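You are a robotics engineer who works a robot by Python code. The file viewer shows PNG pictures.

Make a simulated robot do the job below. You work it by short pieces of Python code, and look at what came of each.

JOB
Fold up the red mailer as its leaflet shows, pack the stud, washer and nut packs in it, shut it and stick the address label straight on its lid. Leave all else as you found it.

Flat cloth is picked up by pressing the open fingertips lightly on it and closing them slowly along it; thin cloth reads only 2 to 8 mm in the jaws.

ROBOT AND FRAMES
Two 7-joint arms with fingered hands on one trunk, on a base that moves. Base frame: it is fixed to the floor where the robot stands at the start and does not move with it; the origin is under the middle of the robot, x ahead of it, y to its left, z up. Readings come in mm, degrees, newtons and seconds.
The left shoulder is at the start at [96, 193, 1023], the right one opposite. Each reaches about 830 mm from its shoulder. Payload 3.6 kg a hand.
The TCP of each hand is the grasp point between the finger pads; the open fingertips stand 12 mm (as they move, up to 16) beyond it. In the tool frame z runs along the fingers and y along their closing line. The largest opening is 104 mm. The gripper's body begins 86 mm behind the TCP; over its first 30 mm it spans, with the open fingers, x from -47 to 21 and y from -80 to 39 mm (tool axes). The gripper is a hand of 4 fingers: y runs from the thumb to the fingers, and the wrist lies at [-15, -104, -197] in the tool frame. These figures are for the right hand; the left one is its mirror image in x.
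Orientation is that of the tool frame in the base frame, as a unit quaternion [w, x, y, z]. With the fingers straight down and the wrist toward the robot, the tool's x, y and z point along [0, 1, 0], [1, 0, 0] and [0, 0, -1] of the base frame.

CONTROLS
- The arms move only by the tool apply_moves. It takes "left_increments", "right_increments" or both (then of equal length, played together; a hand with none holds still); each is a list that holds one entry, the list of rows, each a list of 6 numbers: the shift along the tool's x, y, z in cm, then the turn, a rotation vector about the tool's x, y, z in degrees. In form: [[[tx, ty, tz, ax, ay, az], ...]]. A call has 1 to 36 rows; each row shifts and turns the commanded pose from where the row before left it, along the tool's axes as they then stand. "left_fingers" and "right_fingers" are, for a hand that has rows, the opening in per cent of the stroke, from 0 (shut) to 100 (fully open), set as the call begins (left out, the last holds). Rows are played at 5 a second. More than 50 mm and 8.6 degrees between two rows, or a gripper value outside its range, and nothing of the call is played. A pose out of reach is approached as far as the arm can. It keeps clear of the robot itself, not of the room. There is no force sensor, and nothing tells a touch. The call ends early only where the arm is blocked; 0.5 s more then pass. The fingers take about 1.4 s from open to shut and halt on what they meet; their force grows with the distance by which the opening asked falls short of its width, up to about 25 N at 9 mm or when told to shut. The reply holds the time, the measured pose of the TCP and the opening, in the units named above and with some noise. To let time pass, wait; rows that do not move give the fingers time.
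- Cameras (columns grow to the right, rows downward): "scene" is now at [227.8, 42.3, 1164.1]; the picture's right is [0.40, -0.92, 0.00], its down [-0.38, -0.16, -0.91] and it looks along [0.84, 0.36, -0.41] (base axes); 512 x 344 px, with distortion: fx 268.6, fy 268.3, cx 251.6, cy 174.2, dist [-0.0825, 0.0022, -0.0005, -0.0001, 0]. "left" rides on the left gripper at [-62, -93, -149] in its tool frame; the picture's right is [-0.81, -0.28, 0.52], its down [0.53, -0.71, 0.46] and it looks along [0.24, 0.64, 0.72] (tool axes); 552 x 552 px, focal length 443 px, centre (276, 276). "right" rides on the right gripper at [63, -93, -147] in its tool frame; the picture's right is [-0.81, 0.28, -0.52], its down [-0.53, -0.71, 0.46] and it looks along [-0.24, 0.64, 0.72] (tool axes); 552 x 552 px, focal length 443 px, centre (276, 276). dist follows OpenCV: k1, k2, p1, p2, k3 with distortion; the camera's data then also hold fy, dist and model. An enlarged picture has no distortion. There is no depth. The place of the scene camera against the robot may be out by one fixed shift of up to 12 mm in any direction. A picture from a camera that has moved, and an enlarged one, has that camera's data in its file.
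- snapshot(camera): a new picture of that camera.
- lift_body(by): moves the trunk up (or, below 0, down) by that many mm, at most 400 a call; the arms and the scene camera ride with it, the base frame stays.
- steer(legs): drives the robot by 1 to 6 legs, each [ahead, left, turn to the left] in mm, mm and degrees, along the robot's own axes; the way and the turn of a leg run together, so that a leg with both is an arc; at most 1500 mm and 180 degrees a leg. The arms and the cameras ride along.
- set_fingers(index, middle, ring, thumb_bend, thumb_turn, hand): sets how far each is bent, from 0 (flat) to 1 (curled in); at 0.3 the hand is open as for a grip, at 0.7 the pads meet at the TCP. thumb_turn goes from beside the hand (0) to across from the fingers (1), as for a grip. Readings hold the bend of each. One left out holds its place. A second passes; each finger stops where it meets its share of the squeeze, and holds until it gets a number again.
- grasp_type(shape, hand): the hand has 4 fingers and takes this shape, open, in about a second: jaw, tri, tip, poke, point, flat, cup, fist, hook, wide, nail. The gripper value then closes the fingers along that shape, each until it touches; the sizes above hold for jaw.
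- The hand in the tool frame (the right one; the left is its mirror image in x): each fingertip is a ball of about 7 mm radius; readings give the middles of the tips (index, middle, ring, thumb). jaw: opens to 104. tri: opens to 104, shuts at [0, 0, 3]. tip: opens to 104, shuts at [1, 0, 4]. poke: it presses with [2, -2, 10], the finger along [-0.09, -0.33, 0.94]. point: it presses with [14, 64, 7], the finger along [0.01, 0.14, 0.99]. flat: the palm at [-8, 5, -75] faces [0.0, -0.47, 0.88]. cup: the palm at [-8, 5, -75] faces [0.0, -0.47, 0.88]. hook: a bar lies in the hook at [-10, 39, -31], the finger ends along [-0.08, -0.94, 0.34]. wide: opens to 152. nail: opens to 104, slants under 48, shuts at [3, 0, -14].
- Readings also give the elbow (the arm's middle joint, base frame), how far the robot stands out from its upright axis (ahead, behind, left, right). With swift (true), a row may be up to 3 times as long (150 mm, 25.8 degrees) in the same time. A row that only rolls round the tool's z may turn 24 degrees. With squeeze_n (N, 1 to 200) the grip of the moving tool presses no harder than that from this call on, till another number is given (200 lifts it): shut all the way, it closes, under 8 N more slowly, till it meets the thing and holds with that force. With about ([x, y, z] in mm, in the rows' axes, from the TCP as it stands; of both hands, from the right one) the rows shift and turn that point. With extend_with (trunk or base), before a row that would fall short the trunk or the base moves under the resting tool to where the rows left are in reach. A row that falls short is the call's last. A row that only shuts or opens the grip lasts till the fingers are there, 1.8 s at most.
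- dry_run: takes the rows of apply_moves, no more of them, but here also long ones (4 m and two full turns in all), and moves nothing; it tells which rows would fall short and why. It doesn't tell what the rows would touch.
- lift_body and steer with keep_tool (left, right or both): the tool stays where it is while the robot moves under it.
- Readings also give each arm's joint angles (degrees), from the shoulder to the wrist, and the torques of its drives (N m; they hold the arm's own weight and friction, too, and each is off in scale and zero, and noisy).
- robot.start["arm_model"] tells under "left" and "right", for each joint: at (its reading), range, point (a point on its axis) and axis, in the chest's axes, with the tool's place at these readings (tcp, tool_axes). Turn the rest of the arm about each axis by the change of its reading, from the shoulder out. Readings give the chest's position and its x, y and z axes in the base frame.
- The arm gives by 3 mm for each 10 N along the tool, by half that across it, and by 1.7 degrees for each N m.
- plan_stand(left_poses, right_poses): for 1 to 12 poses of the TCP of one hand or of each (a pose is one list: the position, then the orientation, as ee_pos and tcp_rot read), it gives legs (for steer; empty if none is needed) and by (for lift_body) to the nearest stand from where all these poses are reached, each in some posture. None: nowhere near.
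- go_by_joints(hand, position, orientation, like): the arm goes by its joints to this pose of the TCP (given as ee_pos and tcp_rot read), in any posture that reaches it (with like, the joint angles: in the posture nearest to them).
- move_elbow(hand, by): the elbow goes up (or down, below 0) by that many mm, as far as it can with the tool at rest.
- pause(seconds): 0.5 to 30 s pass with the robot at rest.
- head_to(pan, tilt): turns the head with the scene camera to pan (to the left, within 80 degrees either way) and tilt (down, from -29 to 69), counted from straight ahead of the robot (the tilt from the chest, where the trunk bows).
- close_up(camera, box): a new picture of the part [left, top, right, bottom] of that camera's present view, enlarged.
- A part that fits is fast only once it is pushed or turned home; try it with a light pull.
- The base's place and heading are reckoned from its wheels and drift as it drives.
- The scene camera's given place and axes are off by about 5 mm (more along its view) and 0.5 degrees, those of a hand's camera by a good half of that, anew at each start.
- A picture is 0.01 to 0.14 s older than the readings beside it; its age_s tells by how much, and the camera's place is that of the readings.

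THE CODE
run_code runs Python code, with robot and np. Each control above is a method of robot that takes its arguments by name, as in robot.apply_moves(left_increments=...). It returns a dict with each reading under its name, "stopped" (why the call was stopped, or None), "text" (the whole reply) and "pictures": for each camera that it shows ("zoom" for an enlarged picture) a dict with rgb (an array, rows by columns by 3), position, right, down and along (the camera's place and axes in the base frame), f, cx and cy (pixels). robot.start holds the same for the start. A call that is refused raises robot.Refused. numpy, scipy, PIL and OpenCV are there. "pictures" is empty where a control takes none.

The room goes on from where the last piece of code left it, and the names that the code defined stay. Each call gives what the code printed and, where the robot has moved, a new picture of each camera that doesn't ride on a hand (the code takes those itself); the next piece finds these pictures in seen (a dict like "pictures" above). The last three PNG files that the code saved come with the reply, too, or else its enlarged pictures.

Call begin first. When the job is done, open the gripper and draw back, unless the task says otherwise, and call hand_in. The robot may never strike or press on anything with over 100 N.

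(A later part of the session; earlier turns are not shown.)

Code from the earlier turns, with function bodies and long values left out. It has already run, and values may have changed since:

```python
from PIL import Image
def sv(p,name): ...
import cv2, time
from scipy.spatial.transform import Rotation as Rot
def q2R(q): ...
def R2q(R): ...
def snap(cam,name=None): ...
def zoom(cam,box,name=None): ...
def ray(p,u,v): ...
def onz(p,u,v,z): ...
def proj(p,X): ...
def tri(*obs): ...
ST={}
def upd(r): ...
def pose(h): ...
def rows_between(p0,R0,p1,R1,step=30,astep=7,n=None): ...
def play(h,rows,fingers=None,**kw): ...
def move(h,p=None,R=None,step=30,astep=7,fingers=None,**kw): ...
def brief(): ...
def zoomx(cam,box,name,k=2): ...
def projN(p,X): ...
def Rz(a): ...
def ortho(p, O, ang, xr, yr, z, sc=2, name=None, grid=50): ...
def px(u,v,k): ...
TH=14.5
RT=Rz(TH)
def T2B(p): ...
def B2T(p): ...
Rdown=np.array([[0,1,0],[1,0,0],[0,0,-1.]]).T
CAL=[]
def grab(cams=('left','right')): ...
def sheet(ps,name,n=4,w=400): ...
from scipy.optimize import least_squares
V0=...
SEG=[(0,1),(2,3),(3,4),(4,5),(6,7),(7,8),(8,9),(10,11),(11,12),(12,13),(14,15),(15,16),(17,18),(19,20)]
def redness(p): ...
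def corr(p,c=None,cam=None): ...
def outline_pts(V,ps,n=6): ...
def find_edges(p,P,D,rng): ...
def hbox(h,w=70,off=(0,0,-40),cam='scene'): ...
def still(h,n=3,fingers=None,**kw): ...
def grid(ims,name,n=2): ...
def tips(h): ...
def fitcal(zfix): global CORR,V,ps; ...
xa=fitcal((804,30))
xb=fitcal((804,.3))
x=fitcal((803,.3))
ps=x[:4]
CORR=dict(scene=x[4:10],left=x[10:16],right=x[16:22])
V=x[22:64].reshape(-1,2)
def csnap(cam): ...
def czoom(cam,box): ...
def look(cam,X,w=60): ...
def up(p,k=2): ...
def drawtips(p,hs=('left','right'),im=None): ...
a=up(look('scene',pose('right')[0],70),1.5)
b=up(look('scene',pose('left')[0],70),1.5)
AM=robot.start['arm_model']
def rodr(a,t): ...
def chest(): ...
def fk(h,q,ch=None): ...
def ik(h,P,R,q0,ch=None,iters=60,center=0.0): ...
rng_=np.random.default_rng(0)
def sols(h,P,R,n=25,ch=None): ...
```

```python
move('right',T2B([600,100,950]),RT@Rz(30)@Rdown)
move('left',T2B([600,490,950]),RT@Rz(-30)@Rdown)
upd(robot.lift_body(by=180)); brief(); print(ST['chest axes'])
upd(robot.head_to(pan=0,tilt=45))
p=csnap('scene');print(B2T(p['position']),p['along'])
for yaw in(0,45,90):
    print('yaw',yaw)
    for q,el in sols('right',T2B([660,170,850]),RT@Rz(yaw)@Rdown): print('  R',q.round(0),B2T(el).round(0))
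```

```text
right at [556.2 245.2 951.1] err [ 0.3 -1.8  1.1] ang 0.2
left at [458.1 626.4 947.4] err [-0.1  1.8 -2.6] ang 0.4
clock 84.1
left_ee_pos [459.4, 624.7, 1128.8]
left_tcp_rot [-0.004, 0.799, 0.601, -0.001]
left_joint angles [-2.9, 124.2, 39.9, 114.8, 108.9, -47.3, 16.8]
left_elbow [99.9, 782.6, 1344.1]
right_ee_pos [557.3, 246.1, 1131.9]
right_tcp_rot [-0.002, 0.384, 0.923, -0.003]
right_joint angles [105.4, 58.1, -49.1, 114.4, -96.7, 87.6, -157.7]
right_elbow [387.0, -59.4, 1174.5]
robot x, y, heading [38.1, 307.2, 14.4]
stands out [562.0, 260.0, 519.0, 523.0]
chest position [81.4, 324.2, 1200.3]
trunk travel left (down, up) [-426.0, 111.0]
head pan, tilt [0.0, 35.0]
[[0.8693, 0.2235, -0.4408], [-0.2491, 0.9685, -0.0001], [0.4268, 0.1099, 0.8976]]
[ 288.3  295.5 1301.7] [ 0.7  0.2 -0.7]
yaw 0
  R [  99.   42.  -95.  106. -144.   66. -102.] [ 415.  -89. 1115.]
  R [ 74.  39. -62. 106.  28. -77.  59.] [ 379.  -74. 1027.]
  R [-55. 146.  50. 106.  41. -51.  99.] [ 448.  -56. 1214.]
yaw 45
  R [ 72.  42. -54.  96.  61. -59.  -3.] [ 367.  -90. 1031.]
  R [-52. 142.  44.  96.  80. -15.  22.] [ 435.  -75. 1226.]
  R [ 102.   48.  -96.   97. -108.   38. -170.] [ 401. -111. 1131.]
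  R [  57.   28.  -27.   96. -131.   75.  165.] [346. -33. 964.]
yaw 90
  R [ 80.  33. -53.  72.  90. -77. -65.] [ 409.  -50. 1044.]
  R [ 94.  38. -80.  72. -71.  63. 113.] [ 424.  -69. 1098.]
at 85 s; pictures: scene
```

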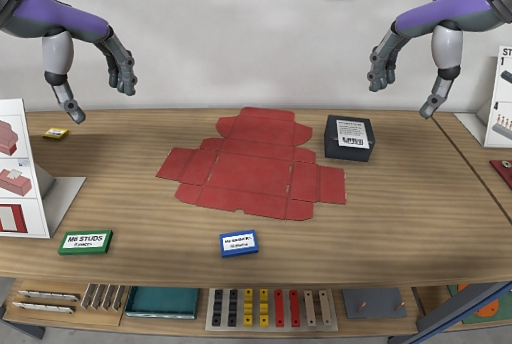

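```python
LIKE=[75,42,-54,96,61,-59,-3]
def gbj(h,P,R,like=LIKE):
    q,e,a,el=ik(h,P,R,like);print('ik',q.round(0),round(e,1),round(a,1))
    r=upd(robot.go_by_joints(hand=h,position=[float(x) for x in P],orientation=R2q(R),like=[float(x) for x in q]));print(ST[h+'_joint angles'],pose(h)[0]-P);return r
for h,P,yw in(('right',[600,90,1080],35),('left',[600,480,1080],-35)):
    try: gbj(h,T2B(P),RT@Rz(yw)@Rdown)
    except robot.Refused as e: print(e)
brief()
```

```text
ik [ 90.  60. -40. 117.  80. -84.  14.] 0.0 0.0
[89.0, 59.2, -40.0, 116.4, 79.8, -83.7, 13.9] [-0.5  0.3  0.2]
ik [ 90.  58. -41. 118.  78. -84.  16.] 0.0 0.0
[89.5, 56.7, -39.5, 117.3, 78.0, -85.6, 16.2] [ 2.1 -0.1  1.2]
clock 94.6
left_ee_pos [462.8, 614.8, 1081.2]
left_tcp_rot [0.0, 0.822, 0.569, 0.0]
left_joint angles [89.5, 56.7, -39.5, 117.3, 78.0, -85.6, 16.2]
left_elbow [162.1, 800.8, 1133.0]
right_ee_pos [558.0, 238.0, 1080.6]
right_tcp_rot [-0.002, 0.345, 0.939, 0.0]
right_joint angles [88.9, 58.7, -38.9, 116.4, 79.7, -84.6, 13.9]
right_elbow [374.8, -62.5, 1132.3]
robot x, y, heading [38.0, 307.2, 14.4]
stands out [562.0, 260.0, 521.0, 528.0]
chest position [81.0, 323.1, 1202.0]
trunk travel left (down, up) [-426.0, 111.0]
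head pan, tilt [0.0, 45.1]
at 95 s; pictures: scene
```

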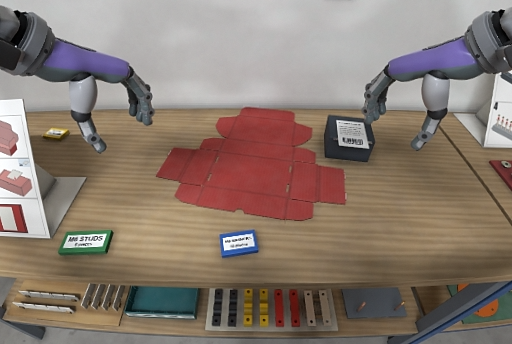

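```python
LOG=[]
def upd(r):
    ST.update({k:v for k,v in r.items() if k not in('pictures','text')}); LOG.append(dict(ST))
    if r.get('stopped'): print('STOPPED:',r['stopped'])
    return r
def pose(h): return RT.T@np.array(ST[h+'_ee_pos'],float), RT.T@q2R(ST[h+'_tcp_rot'])
def chest(): return RT.T@np.array(ST['chest position'],float),RT.T@np.array(ST['chest axes'],float).T
def toT(q):
    for k in('position','right','down','along'): q[k]=RT.T@q[k]
    return q
def csnap(cam): 
    p=snap(cam);p['cam']=cam;return toT(corr(p))
def czoom(cam,box):
    p=zoom(cam,box);p['cam']=cam;return toT(corr(p))
CMD={}
def sync(*hs):
    for h in hs or('left','right'): CMD[h]=pose(h)
sync()
def Rx(a): return Rot.from_euler('x',a,degrees=True).as_matrix()
def Ry(a): return Rot.from_euler('y',a,degrees=True).as_matrix()
def ori(yaw=0,pitch=0,roll=0):
    # pitch>0: fingers swing forward (away from the wrist); roll about the hand's forward axis
    return Rz(yaw)@Rx(roll)@Ry(-pitch)@Rdown
def mkrows(h,way,step,astep):
    p0,R0=CMD[h];rows=[]
    for p,R in way:
        p=p0 if p is None else np.array(p,float);R=R0 if R is None else R
        rows+=rows_between(p0,R0,p,R,step,astep);p0,R0=p,R
    return rows,(p0,R0)
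def report(h):
    p2,R2=pose(h);p,R=CMD[h]
    print(h,'at',p2,'err',p2-p,'ang %.1f'%np.degrees(Rot.from_matrix(R.T@R2).magnitude()),'q',np.round(ST[h+'_joint angles']).astype(int),'w',ST[h+'_grip_width'])
def path(h,way,step=30,astep=7,fingers=None,free=False,quiet=False,**kw):
    rows,end=mkrows(h,way,step,astep)
    r=play(h,rows,fingers,**kw);CMD[h]=end
    if not quiet: report(h)
    p2,R2=pose(h)
    if r.get('stopped') or np.linalg.norm(p2-end[0])>12:
        print('!! short',r['text'][:300]); sync(h); raise RuntimeError('fell short')
    if free: CMD[h]=(end[0]+0.4*(p2-end[0]),end[1]@Rot.from_rotvec(0.4*Rot.from_matrix(end[1].T@R2).as_rotvec()).as_matrix())
    return r
def move(h,p=None,R=None,**kw): return path(h,[(p,R)],**kw)
def rel(h,d,**kw): return move(h,CMD[h][0]+np.array(d,float),**kw)
def both(wl,wr,step=30,astep=7,fl=None,fr=None,quiet=False,**kw):
    # equal numbers of waypoints
    rl=[];rr=[];a=CMD['left'];b=CMD['right']
    for (pl,Rl),(pr,Rr) in zip(wl,wr):
        pl=a[0] if pl is None else np.array(pl,float);Rl=a[1] if Rl is None else Rl
        pr=b[0] if pr is None else np.array(pr,float);Rr=b[1] if Rr is None else Rr
        n=max(len(rows_between(*a,pl,Rl,step,astep)),len(rows_between(*b,pr,Rr,step,astep)))
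        rl+=rows_between(*a,pl,Rl,n=n);rr+=rows_between(*b,pr,Rr,n=n);a=(pl,Rl);b=(pr,Rr)
    for i in range(0,len(rl),36):
        k=dict(left_increments=[rl[i:i+36]],right_increments=[rr[i:i+36]])
        if fl is not None:k['left_fingers']=fl
        if fr is not None:k['right_fingers']=fr
        r=upd(robot.apply_moves(**k,**kw))
        if r.get('stopped'):break
    CMD['left']=a;CMD['right']=b
    if not quiet: report('left');report('right')
    if r.get('stopped') or max(np.linalg.norm(pose(h)[0]-CMD[h][0]) for h in CMD)>12:
        print('!! short',r['text'][:300]); sync(); raise RuntimeError('fell short')
    return r
def gbj(h,P,R,like=LIKE):
    P=np.array(P,float);q,e,a,el=ik(h,P,R,like);print('ik',q.round(0),round(e,1),round(a,1))
    r=upd(robot.go_by_joints(hand=h,position=[float(x) for x in RT@P],orientation=R2q(RT@R),like=[float(x) for x in q]));CMD[h]=(P,R);report(h);return r
def dry(h,way,step=30,astep=7):
    p0,R0=CMD[h];rows=[]
    for p,R in way:
        p=p0 if p is None else np.array(p,float);R=R0 if R is None else R
        rows+=rows_between(p0,R0,p,R,n=1);p0,R0=p,R
    r=robot.dry_run(**{h+'_increments':[rows]});print(r['text'][:600]);return r
def shape(h,sh,f=None):
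    upd(robot.grasp_type(shape=sh,hand=h))
    if f is not None: still(h,1,f)
def fing(h,**k): return upd(robot.set_fingers(hand=h,**k))
def save(im,name): Image.fromarray(im['rgb'] if isinstance(im,dict) else im).save(name)
A=up(look('scene',[590,320,810],30));save(A,'a.png')
B=up(look('right',[590,320,810],70),1.5);save(B,'b.png')
print(B2T(ps[:3]),ps[3]-TH)
```

```text
[789.6 298.8 802.9] -11.581824689508306
at 95 s; pictures: a.png, b.png
```

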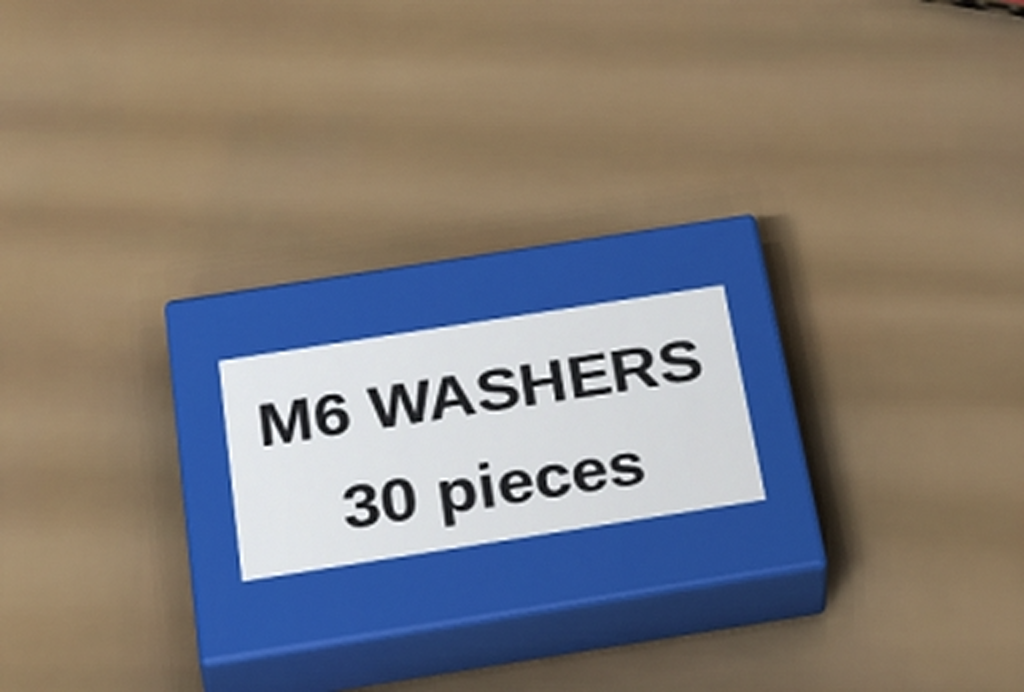

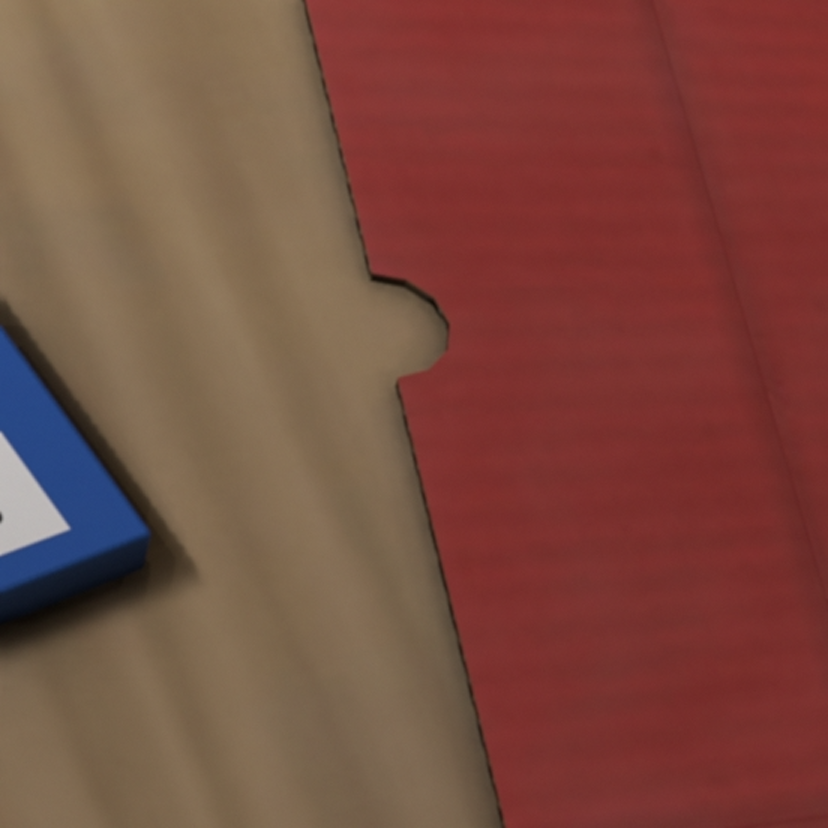

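```python
ZT=801.
b=onz(A,824,609,ZT); print('bottom',b)
for z in(812,815,818): print(z,[onz(A,*uv,z) for uv in((166,302),(753,214),(825,563),(203,662))])
print(tri((A,753,214),(B,148,537)))
A2=up(look('scene',[570,660,810],36));save(A2,'a.png')
```

```text
bottom [559.2 283.  801. ]
812 [array([595.7, 364.4, 812. ]), array([607.9, 291. , 812. ]), array([559.3, 283.1, 812. ]), array([547.1, 356.2, 812. ])]
815 [array([593.9, 364. , 815. ]), array([605.9, 291.1, 815. ]), array([557.6, 283.1, 815. ]), array([545.6, 355.8, 815. ])]
818 [array([592. , 363.5, 818. ]), array([604. , 291.1, 818. ]), array([555.9, 283.2, 818. ]), array([544. , 355.5, 818. ])]
(array([608.5, 291.2, 811.7]), [0.4, 0.4])
at 95 s; pictures: a.png
```

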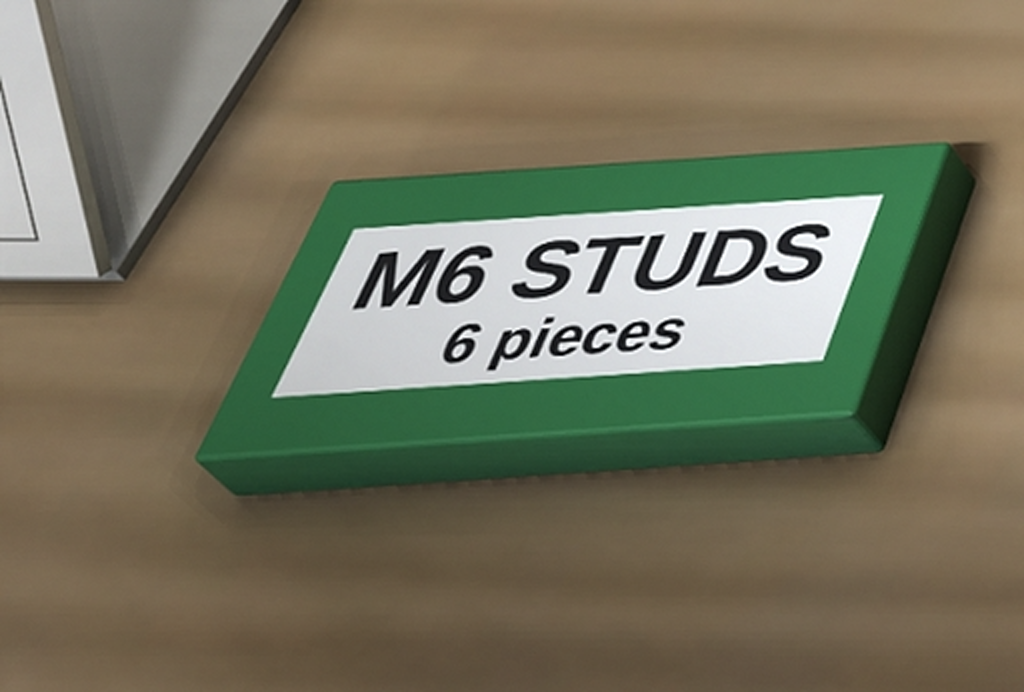

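```python
print('bottom',onz(A2,884,450,ZT),onz(A2,238,494,ZT))
for z in(813,815): print(z,[onz(A2,*uv,z) for uv in((333,183),(947,144),(853,413),(197,459))])
TAB={}
for sh in('jaw','tri','tip','nail'):
    shape('right',sh)
    for f in(100,80,60,45,30,15,5,0):
        still('right',2,f);TAB[sh,f]=np.array(ST['right_fingertips']);print(sh,f,ST['right_grip_width'],ST['right_fingertips'],ST['right_bend'])
```

```text
bottom [554.3 599.3 801. ] [547.5 702.2 801. ]
813 [array([598.5, 706.2, 813. ]), array([605.3, 603.2, 813. ]), array([554.5, 599.6, 813. ]), array([547.3, 702.3, 813. ])]
815 [array([597.2, 704.5, 815. ]), array([604., 602., 815.]), array([553.4, 598.3, 815. ]), array([546.3, 700.6, 815. ])]
jaw 100 97.9 [[5.5, 58.5, 2.9], [-10.6, 59.2, 4.1], [-27.3, 59.6, 0.4], [0.5, -59.8, 1.5]] [0.3, 0.3, 0.3, 0.34, 0.97]
jaw 80 84.3 [[4.8, 48.6, 4.7], [-10.9, 48.6, 4.2], [-27.5, 49.6, -0.2], [-0.1, -49.7, 3.0]] [0.38, 0.38, 0.38, 0.37, 0.98]
jaw 60 63.1 [[6.6, 37.3, 3.7], [-11.2, 38.6, 4.7], [-27.5, 38.4, 0.1], [-0.1, -38.9, 2.7]] [0.46, 0.46, 0.46, 0.45, 0.99]
jaw 45 46.3 [[6.3, 30.2, 4.0], [-11.3, 31.0, 4.1], [-27.1, 31.1, 0.3], [-0.7, -31.3, 3.5]] [0.52, 0.52, 0.52, 0.53, 1.0]
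jaw 30 31.2 [[6.2, 22.6, 3.9], [-11.0, 22.9, 3.3], [-27.4, 24.6, 0.2], [-0.8, -22.7, 2.6]] [0.58, 0.58, 0.58, 0.57, 1.0]
jaw 15 15.4 [[6.8, 13.8, 3.9], [-10.9, 15.2, 4.0], [-26.7, 15.2, 0.0], [0.0, -14.0, 1.9]] [0.66, 0.64, 0.64, 0.65, 1.0]
jaw 5 5.4 [[6.2, 9.0, 4.1], [-11.3, 9.8, 3.1], [-26.6, 10.9, -0.4], [-0.1, -10.2, 2.6]] [0.69, 0.68, 0.68, 0.68, 1.0]
jaw 0 0.1 [[6.1, 3.9, 4.2], [-9.0, 5.3, 3.8], [-26.8, 4.0, 0.5], [-1.6, 1.1, 0.7]] [0.7, 0.71, 0.71, 0.7, 1.0]
tri 100 97.9 [[8.9, 56.2, 4.3], [-8.8, 57.8, 3.4], [-25.3, -7.2, -56.2], [0.9, -58.7, 1.7]] [0.31, 0.3, 0.95, 0.34, 0.97]
tri 80 83.2 [[8.6, 47.6, 4.9], [-8.3, 48.6, 3.8], [-25.3, -7.2, -56.2], [0.1, -48.8, 3.6]] [0.38, 0.38, 0.95, 0.38, 0.98]
tri 60 62.9 [[7.9, 38.1, 3.5], [-8.0, 37.6, 3.5], [-24.9, -6.6, -54.7], [0.3, -38.9, 2.8]] [0.46, 0.46, 0.95, 0.46, 0.99]
tri 45 46.6 [[7.9, 31.3, 3.2], [-9.4, 31.2, 4.0], [-23.6, -7.5, -55.5], [0.1, -30.9, 2.8]] [0.52, 0.52, 0.95, 0.52, 1.0]
tri 30 31.3 [[8.3, 22.3, 4.0], [-9.4, 22.9, 3.9], [-24.9, -7.5, -56.4], [0.6, -24.1, 3.5]] [0.58, 0.58, 0.95, 0.58, 1.0]
tri 15 14.8 [[9.7, 14.3, 4.5], [-8.5, 15.4, 4.0], [-25.0, -6.8, -54.4], [0.3, -15.6, 2.7]] [0.64, 0.64, 0.95, 0.65, 1.0]
tri 5 5.1 [[7.9, 8.8, 4.0], [-8.7, 9.7, 2.8], [-24.1, -6.6, -55.8], [-0.2, -9.8, 1.7]] [0.69, 0.69, 0.95, 0.68, 1.0]
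tri 0 0.1 [[8.1, 4.4, 4.0], [-8.1, 2.4, 3.8], [-25.2, -7.6, -59.9], [0.4, -1.0, 0.9]] [0.7, 0.72, 0.98, 0.72, 1.0]
tip 100 91.5 [[0.2, 57.4, 2.8], [-9.2, -3.2, -46.2], [-24.7, -6.1, -55.2], [0.3, -59.2, 0.6]] [0.31, 0.93, 0.95, 0.34, 0.98]
tip 80 80.4 [[0.5, 47.4, 3.4], [-9.2, -3.2, -46.2], [-24.7, -6.1, -55.2], [-0.4, -49.2, 3.7]] [0.38, 0.93, 0.95, 0.39, 0.99]
tip 60 60.3 [[-0.2, 37.2, 4.2], [-9.2, -3.2, -46.2], [-24.7, -6.1, -55.2], [0.2, -39.1, 2.9]] [0.46, 0.93, 0.95, 0.46, 1.0]
tip 45 45.7 [[0.5, 30.1, 4.0], [-9.0, -4.3, -48.5], [-26.1, -7.2, -56.0], [-0.1, -31.5, 3.0]] [0.52, 0.93, 0.95, 0.53, 1.0]
tip 30 29.8 [[-0.8, 21.5, 4.1], [-8.2, -4.3, -47.0], [-26.1, -7.2, -56.0], [-0.3, -23.0, 2.2]] [0.58, 0.93, 0.95, 0.58, 1.0]
tip 15 15.4 [[0.6, 14.1, 4.0], [-8.8, -2.8, -47.3], [-25.6, -7.3, -54.7], [-0.6, -16.3, 2.2]] [0.64, 0.93, 0.95, 0.64, 1.0]
tip 5 5.7 [[1.2, 10.2, 4.7], [-8.8, -4.2, -46.9], [-25.6, -7.3, -54.7], [-0.5, -10.5, 3.2]] [0.67, 0.93, 0.95, 0.68, 1.0]
tip 0 0.0 [[2.5, 3.3, 4.7], [-8.9, -3.5, -51.3], [-25.2, -7.3, -59.9], [-2.4, -3.6, 1.7]] [0.7, 0.96, 0.98, 0.7, 1.0]
nail 100 95.6 [[-0.1, 56.2, 2.6], [-7.8, -3.8, -46.7], [-24.9, -7.6, -55.0], [-0.6, -59.7, 1.7]] [0.32, 0.93, 0.95, 0.34, 0.97]
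nail 80 90.0 [[0.3, 44.7, 6.0], [-8.9, -3.8, -46.8], [-24.8, -7.6, -56.4], [0.8, -48.1, 2.5]] [0.37, 0.93, 0.95, 0.38, 0.98]
nail 60 62.6 [[-0.3, 38.1, -3.5], [-8.9, -3.8, -46.8], [-24.5, -7.4, -55.1], [-1.1, -39.2, -3.7]] [0.49, 0.93, 0.95, 0.38, 1.0]
nail 45 46.1 [[1.2, 29.9, -14.6], [-8.9, -3.8, -46.8], [-24.5, -7.4, -55.1], [0.8, -31.3, -13.9]] [0.6, 0.93, 0.95, 0.39, 1.0]
nail 30 32.3 [[2.5, 23.6, -13.7], [-8.9, -3.8, -46.8], [-24.5, -7.4, -55.1], [2.4, -25.1, -15.3]] [0.7, 0.93, 0.95, 0.49, 1.0]
nail 15 15.3 [[3.7, 13.7, -14.0], [-8.3, -3.3, -48.0], [-24.6, -6.5, -56.1], [2.2, -16.2, -15.1]] [0.73, 0.93, 0.95, 0.5, 1.0]
nail 5 6.2 [[3.6, 10.2, -13.8], [-9.2, -4.4, -47.2], [-25.3, -6.9, -55.3], [3.7, -10.9, -14.6]] [0.75, 0.93, 0.95, 0.5, 1.0]
nail 0 0.0 [[4.2, 4.5, -14.2], [-8.2, -4.0, -51.2], [-25.0, -6.6, -59.2], [3.0, -6.2, -15.8]] [0.77, 0.95, 0.97, 0.52, 1.0]
at 138 s; pictures: scene
```

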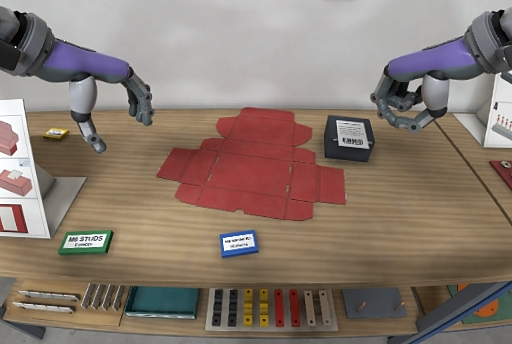

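```python
shape('right','tri',70)
move('right',[577.5,323.7,900],ori(9.5),free=True)
move('right',[577.5,323.7,835],free=True)
move('right',[577.5,323.7,814],step=8)
print(tips('right'),ST['right_joint torques'])
grid([drawtips(up(look('scene',[577,323,815],50),1.5)),],'a.png',1)
save(csnap('right'),'b.png')
```

```text
right at [578.  323.8 897.8] err [ 0.5  0.1 -2.2] ang 0.6 q [ 77  20 -69 116  22 -97  66] w 72.6
right at [579.3 323.4 833. ] err [ 1.8 -0.3 -2. ] ang 0.3 q [ 72  20 -73 110  16 -87  67] w 72.6
right at [578.9 322.4 815.3] err [ 1.4 -1.3  1.3] ang 0.4 q [ 70  20 -74 108  14 -85  67] w 72.6
[[621.5 337.9 811.5]
 [623.6 320.5 811.5]
 [575.8 296.9 870.9]
 [535.6 315.5 812.4]] [12.22, -1.74, 4.92, 4.86, -0.47, 0.39, 0.06]
at 145 s; pictures: scene, a.png, b.png
```

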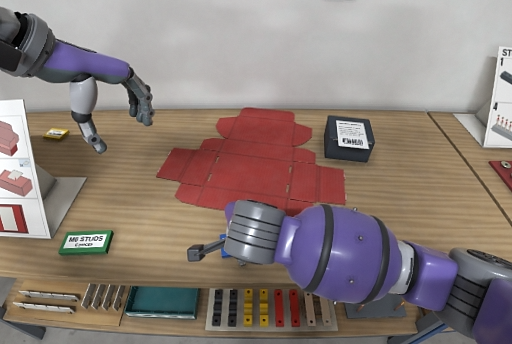

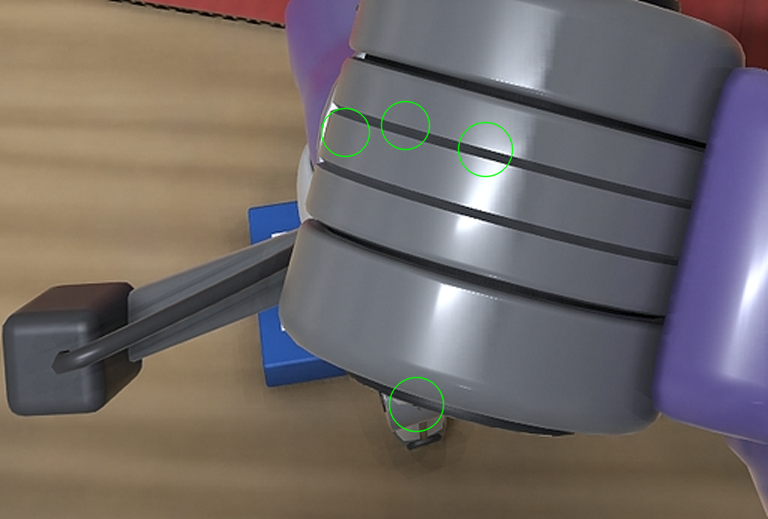

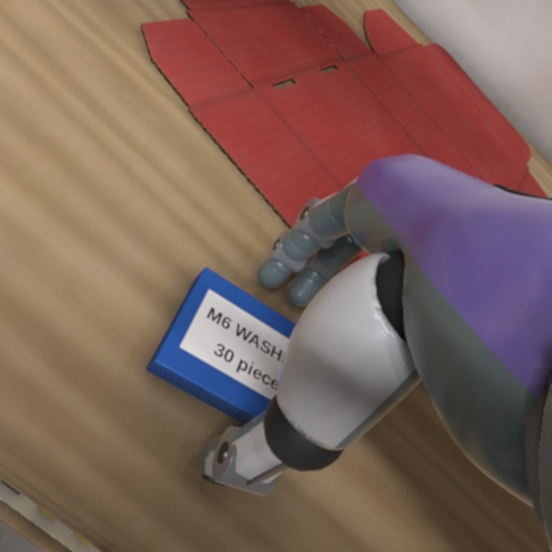

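```python
rel('right',[0,0,-2.5]);print(tips('right')[:,2],ST['right_joint torques'])
still('right',3,0,squeeze_n=8);print(ST['right_grip_width'],tips('right'),ST['right_joint torques'])
rel('right',[0,0,30],step=8);print(ST['right_grip_width'],ST['right_fingertips'])
save(csnap('right'),'b.png')
```

```text
right at [578.7 322.5 811.6] err [ 1.2 -1.2  0.1] ang 0.2 q [ 70  21 -74 108  14 -85  67] w 72.6
[807.7 807.7 867.2 808.9] [12.01, -2.35, 4.92, 4.52, -0.53, 0.39, 0.06]
44.7 [[607.1 336.1 807.3]
 [609.5 318.4 808.3]
 [575.5 296.9 873.5]
 [547.8 317.3 807.6]] [12.55, -1.97, 4.89, 4.46, -0.57, 0.35, 0.07]
right at [577.5 323.2 841.8] err [ 0.  -0.5  0.3] ang 0.2 q [ 73  21 -73 111  17 -89  67] w 44.9
44.9 [[8.5, 29.3, 3.9], [-9.1, 29.8, 3.5], [-25.3, -4.7, -64.7], [-0.3, -31.3, 3.8]]
at 149 s; pictures: scene, b.png
```

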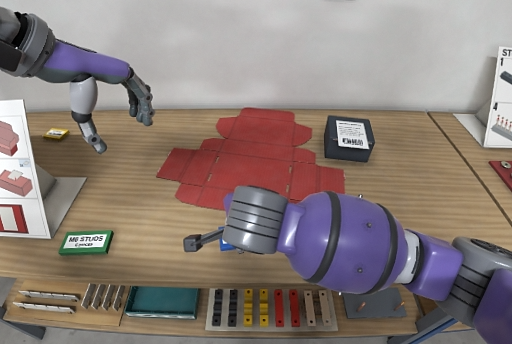

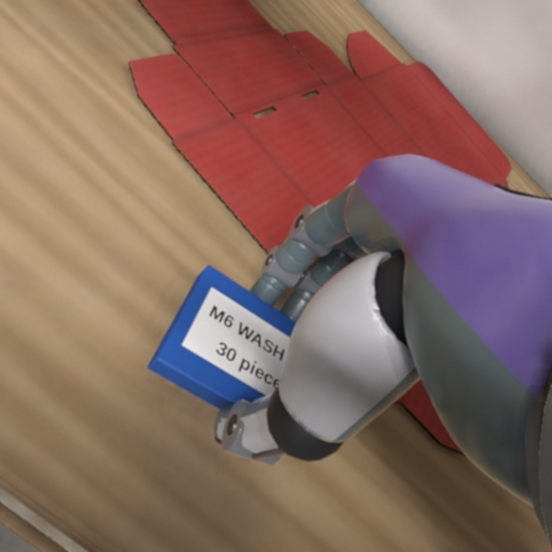

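```python
path('right',[([577,323,860],None),([565,-110,860],ori(0))],free=True)
move('right',[565,-110,820],step=15);move('right',[565,-110,811.5],step=5)
still('right',4,70)
move('right',[565,-110,900],step=15,free=True)
save(csnap('right'),'b.png')
```

```text
right at [ 564.7 -112.8  862. ] err [-0.3 -2.8  2. ] ang 0.3 q [ 58  88 -57 112  54 -37  41] w 44.9
right at [ 565.3 -110.3  820. ] err [ 0.3 -0.3  0. ] ang 0.3 q [ 55  84 -58 107  47 -34  45] w 44.9
right at [ 567.7 -110.9  811.6] err [ 2.7 -0.9  0.1] ang 0.2 q [ 54  83 -58 106  46 -33  45] w 45.4
right at [ 566.8 -109.9  900.7] err [1.8 0.1 0.7] ang 0.2 q [ 59  91 -52 114  60 -40  38] w 71.2
at 158 s; pictures: scene, b.png
```

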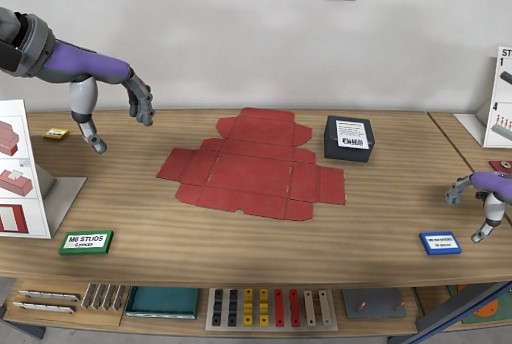

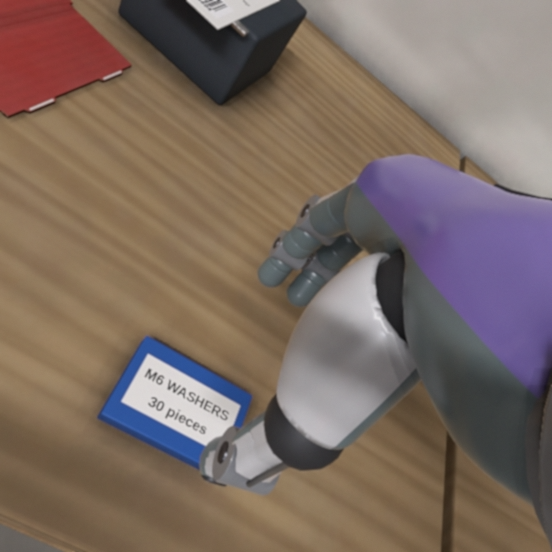

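```python
ZT=800.
BOX=dict(c=B2T(ps[:3])[:2].copy(),a=ps[3]-TH)
def W(x,y,z=0,box=None):
    b=box or BOX; return Rz(b['a'])@np.array([x,y,z],float)+np.array([*b['c'],ZT])
def tcp(local,world,R): return np.array(world,float)-R@np.array(local,float)
def mir(h,v): 
    v=np.array(v,float); 
    if h=='left': v[0]*=-1
    return v
def force(h,tq0,X,joints=(3,4,5,6)):
    q=ST[h+'_joint angles'];p,R,pts,axs,_=fk(h,q)
    J=np.cross(axs,np.array(X)-pts)/1000;dt=np.array(ST[h+'_joint torques'])-tq0
    w=np.array([1/.3,1/.3,1/.15,1/.15,1/.03,1/.03,1/.03])
    return -np.linalg.lstsq(J*w[:,None],dt*w,rcond=None)[0]
def tq(h): return np.array(ST[h+'_joint torques'])
move('right',[600,20,950],ori(20),free=True)
shape('right','flat');shape('left','flat')
print(ST['right_fingertips'],ST['left_fingertips'])
MID={h:np.array(ST[h+'_fingertips'][1]) for h in('left','right')}
Rl=ori(-40-11.6);Rr=ori(40-11.6)
both([(tcp(MID['left'],W(-20,75,80),Rl),Rl),(tcp(MID['left'],W(-20,75,20),Rl),Rl)],[(tcp(MID['right'],W(-20,-75,80),Rr),Rr),(tcp(MID['right'],W(-20,-75,20),Rr),Rr)])
print(tips('left'),tips('right'))
```

```text
right at [596.7  20.2 949.6] err [-3.3  0.2 -0.4] ang 0.3 q [ 76  75 -54 119  66 -58  24] w 71.3
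[[12.3, 95.8, -24.9], [-10.3, 106.5, -20.5], [-33.1, 96.7, -24.4], [41.4, 57.2, -47.1]] [[-10.8, 91.4, -18.6], [10.1, 99.9, -12.5], [31.1, 91.6, -18.0], [-47.4, 53.9, -47.9]]
left at [712.8 448.  806.5] err [-2.4 -0.3 -1. ] ang 0.3 q [ 74  34 -51  72  73 -56 -31] w 95.8
right at [657.5 188.  799.4] err [ 1.1  0.2 -0.1] ang 0.3 q [ 71  40 -65  96  41 -54  26] w 96.1
[[763.6 365.8 832.1]
 [787.6 372.2 826.8]
 [799.2 391.8 830.2]
 [717.  379.3 852.8]] [[735.7 244.5 824.7]
 [755.9 229.8 820.3]
 [758.2 205.1 824.1]
 [687.8 251.5 846.8]]
at 164 s; pictures: scene
```

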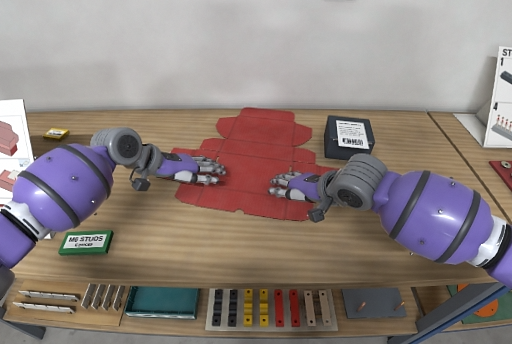

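```python
def touch(h,tip=1,d=(0,0,-1),step=2,maxd=30,thr=2.0,verbose=True):
    d=np.array(d,float);rel(h,d*0.5,quiet=True);t0=tq(h);f0=np.array(ST[h+'_fingertips'][tip]);s_=0
    while s_<maxd:
        rel(h,d*step,quiet=True);s_+=step
        X=tips(h)[tip];F=force(h,t0,X)
        if verbose: print(s_,'tip',X,'F',F,'defl',np.array(ST[h+'_fingertips'][tip])-f0)
        if -F@d>thr: break
    return t0
rel('left',[0,0,-8]);rel('right',[0,0,-2])
T0={}
T0['left']=touch('left',thr=3);T0['right']=touch('right',thr=3)
```

```text
left at [713.5 448.  799.1] err [-1.6 -0.2 -0.4] ang 0.4 q [ 73  34 -51  70  73 -56 -32] w 95.8
right at [658.  187.3 798.6] err [ 1.5 -0.4  1.1] ang 0.2 q [ 71  40 -65  96  41 -53  26] w 96.1
2 tip [788.3 373.1 817.7] F [-0.8  1.1  1.1] defl [0. 0. 0.]
4 tip [788.3 373.2 815.5] F [-0.9  0.8  1.2] defl [0. 0. 0.]
6 tip [788.7 374.  813. ] F [-0.9  0.9  1.3] defl [0. 0. 0.]
8 tip [788.7 371.4 810.4] F [-0.7  0.4  0.9] defl [0. 0. 0.]
10 tip [788.9 372.3 810.5] F [-0.1  0.3  0.9] defl [-0.3  1.3  0.1]
12 tip [789.3 371.7 810. ] F [-0.1  0.9  2.4] defl [-0.1  1.6 -0.6]
14 tip [789.  371.9 807.4] F [-0.3  1.2  3.5] defl [-0.8  0.8  0.2]
2 tip [756.9 230.  815.6] F [ 2.4  1.2 -1.8] defl [0. 0. 0.]
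4 tip [755.8 230.4 814. ] F [ 0.2 -0.1 -0.1] defl [0. 0. 0.]
6 tip [756.3 230.1 811.9] F [ 0. -0.  0.] defl [0. 0. 0.]
8 tip [756.4 229.9 811.1] F [-0.6 -0.4  0.5] defl [0. 0. 0.]
10 tip [756.4 229.  809.2] F [ 2.1  1.2 -0.4] defl [-0.8  0.5 -1.2]
12 tip [756.5 230.2 808.8] F [-1.1 -0.6  3.5] defl [-0.8  0.5 -1.2]
at 175 s; pictures: scene
```

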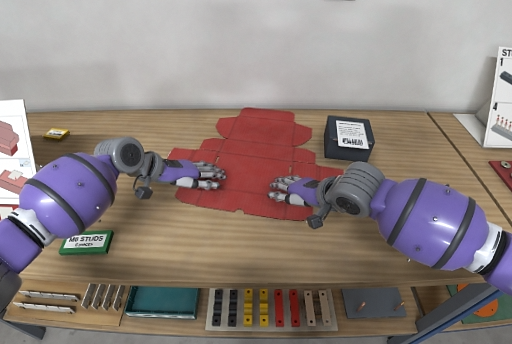

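```python
def carry(h,b0,b1,t):
    a=(b1['a']-b0['a'])*t;c=b0['c']+(np.array(b1['c'])-b0['c'])*t
    P,R=CMD[h];return Rz(a)@(P-np.r_[b0['c'],0])+np.r_[c,0],Rz(a)@R
B1=dict(c=np.array([670.,280.]),a=0.)
wl=[carry('left',BOX,B1,t) for t in(.25,.5,.75,1)];wr=[carry('right',BOX,B1,t) for t in(.25,.5,.75,1)]
both(wl,wr,step=8)
print(tips('left')[1],tips('right')[1])
BOX=B1
both([(CMD['left'][0]+[0,0,25],None)],[(CMD['right'][0]+[0,0,25],None)])
```

```text
left at [566.5 411.1 786.2] err [-0.5 -0.4  1.2] ang 0.9 q [ 51  47 -50 113  41 -54  13] w 95.8
right at [564.2 146.1 786.3] err [2.4 1.6 1.3] ang 1.1 q [ 62  56 -65 113  44 -44  19] w 96.1
[655.4 351.1 809.2] [653.4 206.1 806.8]
left at [564.3 413.3 809.8] err [-2.6  1.8 -0.2] ang 0.1 q [ 53  48 -49 116  43 -58  14] w 95.8
right at [564.5 142.  808.9] err [ 2.8 -2.5 -1.1] ang 0.2 q [ 66  58 -66 116  48 -47  19] w 96.1
at 180 s; pictures: scene
```

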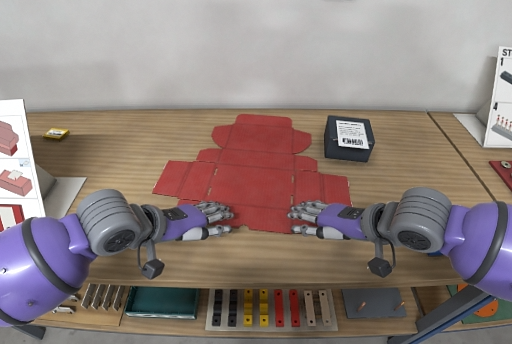

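```python
both([([580,480,950],ori(-35))],[([580,80,950],ori(35))])
def fitflat(pics,b0,segs=None):
    global SEG
    keep=SEG
    if segs is not None: SEG=segs
    x=np.array([*b0['c'],b0['a']],float)
    for rng in(25,15,8,4,3):
        P,D=outline_pts(V,np.array([x[0],x[1],803,x[2]]));E=[find_edges(p,P,D,rng) for p in pics]
        def res(x):
            P,D=outline_pts(V,np.array([x[0],x[1],803,x[2]]));r=[]
            for p,e in zip(pics,E):
                if len(e): u,v=projN(p,P[e[:,0].astype(int)]); r.append((u-e[:,1])*e[:,3]+(v-e[:,2])*e[:,4])
            return np.concatenate(r)
        o=least_squares(res,x,loss='soft_l1');x=o.x
    SEG=keep
    print('fit',x,len(o.fun),np.sqrt(np.mean(o.fun**2)).round(2));return dict(c=x[:2],a=x[2])
S=csnap('scene');Lp=csnap('left');Rp=csnap('right')
b=fitflat([S],dict(c=[690,280],a=-3));fitflat([Lp],b);fitflat([Rp],b);BOX=fitflat([S,Lp,Rp],b)
Z=look('scene',W(0,110),65)
ortho(Z,BOX['c'],BOX['a'],(-140,150),(-10,260),803,sc=3.5,name='a.png',grid=10)
Z=look('scene',W(200,0),55)
ortho(Z,BOX['c'],BOX['a'],(50,330),(-10,180),803,sc=3.5,name='b.png',grid=10)
```

```text
left at [576.9 480.5 948.8] err [-3.1  0.5 -1.2] ang 0.2 q [ 65  62 -39 124  64 -69  16] w 95.8
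right at [582.2  80.  951.1] err [ 2.2 -0.   1.1] ang 0.4 q [ 78  70 -56 122  70 -59  14] w 96.1
fit [747.9 296.1  -8.1] 139 0.23
fit [746.3 295.3  -8.4] 115 0.63
fit [747.5 293.3  -8.3] 104 0.66
fit [746.9 294.9  -8.2] 355 0.81
at 182 s; pictures: scene, a.png, b.png
```

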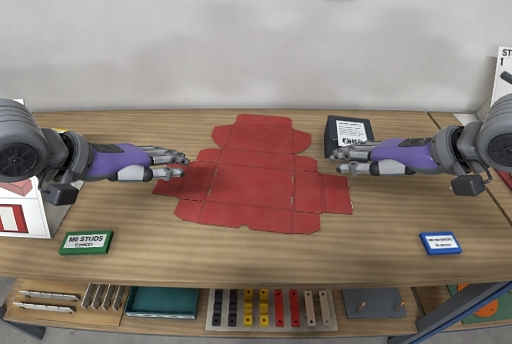

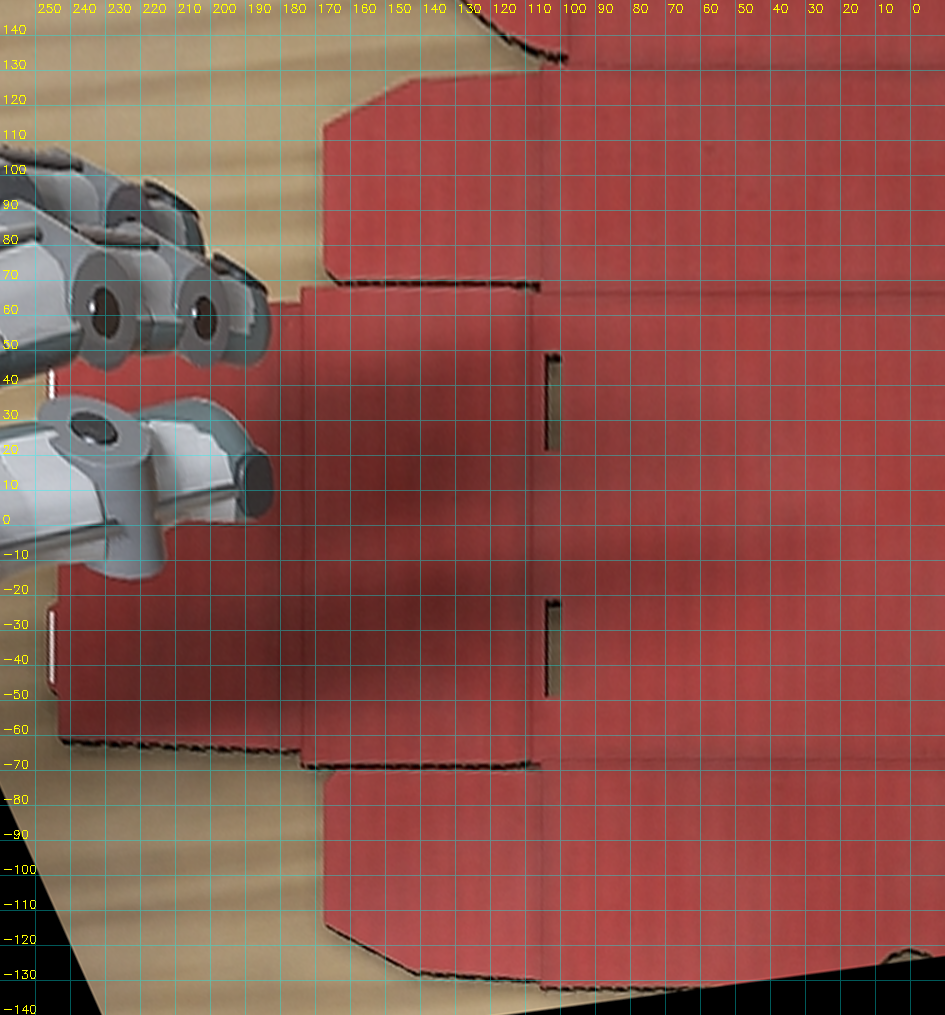

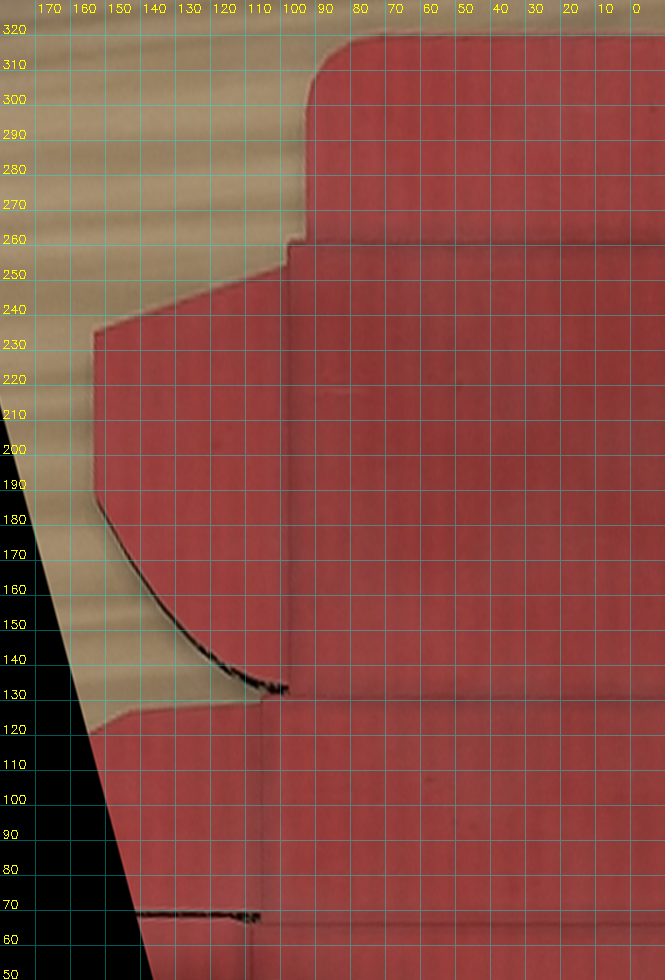

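```python
def flatpose(h,x,y,z,yaw):
    R=ori(yaw+BOX['a']);return tcp(mir(h,[-10.3,106.5,-20.5]),W(x,y,z),R),R
both([flatpose('left',0,70,60,-40),flatpose('left',0,70,16,-40)],[flatpose('right',0,-70,60,40),flatpose('right',0,-70,16,40)])
T0['left']=touch('left',thr=8);T0['right']=touch('right',thr=8)
b0=BOX
wl=[carry('left',BOX,B1,t) for t in(.5,)];wr=[carry('right',BOX,B1,t) for t in(.5,)]
both(wl,wr,step=4)
for h in T0: print(tips(h)[:3,2],force(h,T0[h],tips(h)[1]))
BOX=fitflat([csnap('scene')],dict(c=(b0['c']+B1['c'])/2+[10,0],a=-5))
```

```text
left at [675.4 439.4 794.8] err [-2.8  2.7 -0.7] ang 0.2 q [ 66  38 -49  84  64 -55 -20] w 95.8
right at [642.  178.1 795.6] err [ 1.1 -0.1  0.1] ang 0.4 q [ 71  43 -66  99  44 -52  24] w 96.1
2 tip [755.3 365.  812.2] F [-1.3  1.   1.4] defl [0. 0. 0.]
4 tip [755.9 365.6 810.6] F [-1.1  0.9  1.4] defl [0. 0. 0.]
6 tip [756.1 366.1 808.4] F [ 0.1 -0.1  0.8] defl [0. 0. 0.]
8 tip [756.4 366.8 808.8] F [-0.6  0.4  2.2] defl [ 0.9  0.7 -0.7]
10 tip [756.1 365.9 809.4] F [-0.6  0.7  3.2] defl [-0.1  0.6 -1.4]
12 tip [756.9 365.3 807.4] F [-0.6  0.7  3.7] defl [-0.1  0.6 -1.4]
14 tip [757.6 365.1 808.1] F [-0.8  0.9  5.9] defl [-0.3  0.6 -1.5]
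16 tip [757.3 364.6 806.2] F [-1.   0.8  7.5] defl [ 0.4  1.8 -1.1]
18 tip [758.4 363.8 806.4] F [-1.   0.6  9.2] defl [-0.8  2.2 -1.5]
2 tip [737.6 223.7 811.5] F [-1.5 -0.8  1.1] defl [0. 0. 0.]
4 tip [738.1 224.  810.7] F [ 0.5  0.4 -0.4] defl [0. 0. 0.]
6 tip [738.9 224.7 808.1] F [0.5 0.5 0.3] defl [ 0.5  0.7 -1. ]
8 tip [738.7 225.7 809.5] F [0.3 0.3 1.1] defl [ 1.1  0.8 -2. ]
10 tip [739.2 226.3 808.6] F [-1.1 -0.8  2.9] defl [ 1.1  0.8 -2. ]
12 tip [738.6 225.3 808.8] F [-1.5 -0.6  4.4] defl [ 1.1  0.8 -2. ]
14 tip [738.  225.6 807.9] F [-1.4 -0.8  5.4] defl [ 1.1  0.8 -2. ]
16 tip [740.  226.1 807.6] F [-1.8 -1.   6.7] defl [ 1.1  0.8 -2. ]
18 tip [739.6 226.8 807.5] F [-0.9 -0.5  7.6] defl [ 1.1  0.8 -2. ]
20 tip [739.6 226.7 807.1] F [-4.  -3.  10.8] defl [ 1.1  0.8 -2. ]
left at [632.6 422.8 783.7] err [ 2.8 -1.2  6.7] ang 2.3 q [ 58  41 -48  97  53 -52  -5] w 95.8
right at [618.4 165.1 782.8] err [7.3 1.6 7.8] ang 2.8 q [ 67  48 -67 103  43 -44  21] w 96.1
[813.  807.5 811.6] [ 5.  -0.4 10. ]
[812.3 807.7 812.1] [4.7 0.8 9.3]
fit [726.5 291.4  -5.8] 134 0.33
at 201 s; pictures: scene
```

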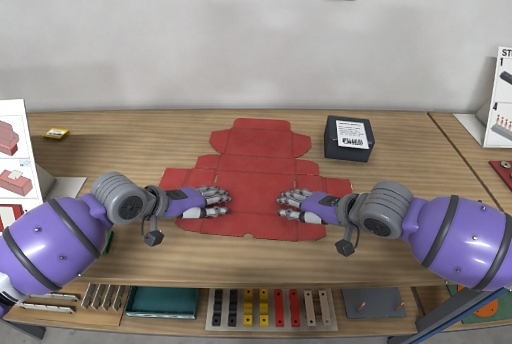

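```python
b0=BOX;B2=dict(c=np.array([660.,278.]),a=0.5)
both([carry('left',BOX,B2,t) for t in(1,)],[carry('right',BOX,B2,t) for t in(1,)],step=4)
for h in T0: print(tips(h)[1],force(h,T0[h],tips(h)[1]))
both([(CMD['left'][0]+[0,0,30],None),([580,480,950],ori(-35))],[(CMD['right'][0]+[0,0,30],None),([580,80,950],ori(35))])
BOX=fitflat([csnap('scene')],dict(c=B2['c']+[15,0],a=-1))
```

```text
left at [552.5 399.4 783. ] err [3.1 0.2 6. ] ang 2.6 q [ 45  45 -47 116  33 -56  17] w 95.8
right at [566.1 140.1 782.3] err [6.7 1.9 7.3] ang 2.8 q [ 63  58 -68 111  46 -39  16] w 96.1
[643.9 344.3 807.2] [ 4.5 -1.3  8.7]
[652.5 202.5 807.4] [8.2 3.5 8.4]
left at [580.3 479.9 948.6] err [ 0.3 -0.1 -1.4] ang 0.4 q [ 61  58 -34 124  63 -73  14] w 95.8
right at [580.4  79.  948.8] err [ 0.4 -1.  -1.2] ang 0.4 q [ 81  71 -59 121  71 -58  14] w 96.1
fit [661.6 278.7  -0.2] 162 0.29
at 208 s; pictures: scene
```

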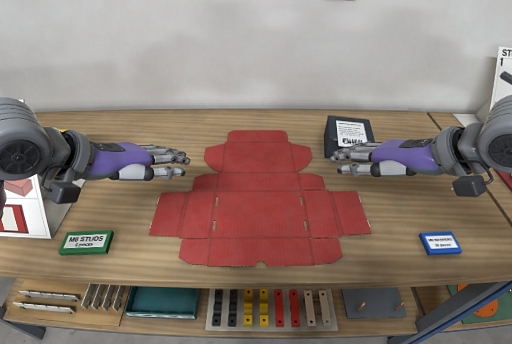

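```python
shape('right','nail');still('right',3,45,squeeze_n=200)
move('right',[560,260,960],ori(90,10),free=True)
print(ST['right_fingertips'],ST['right_bend'])
X=tips('right')[3]
A=up(look('scene',pose('right')[0]+[0,0,15],45),2);save(drawtips(A),'a.png')
B=up(look('right',X,110),1.5);save(drawtips(B),'b.png')
```

```text
right at [562.  258.1 960.8] err [ 2.  -1.9  0.8] ang 0.4 q [ 85  43 -60 107  98 -64 -38] w 48.1
[[1.3, 30.8, -13.7], [-8.6, -4.5, -47.0], [-24.9, -6.5, -55.0], [1.4, -31.0, -14.1]] [0.6, 0.93, 0.95, 0.39, 1.0]
at 214 s; pictures: scene, a.png, b.png
```

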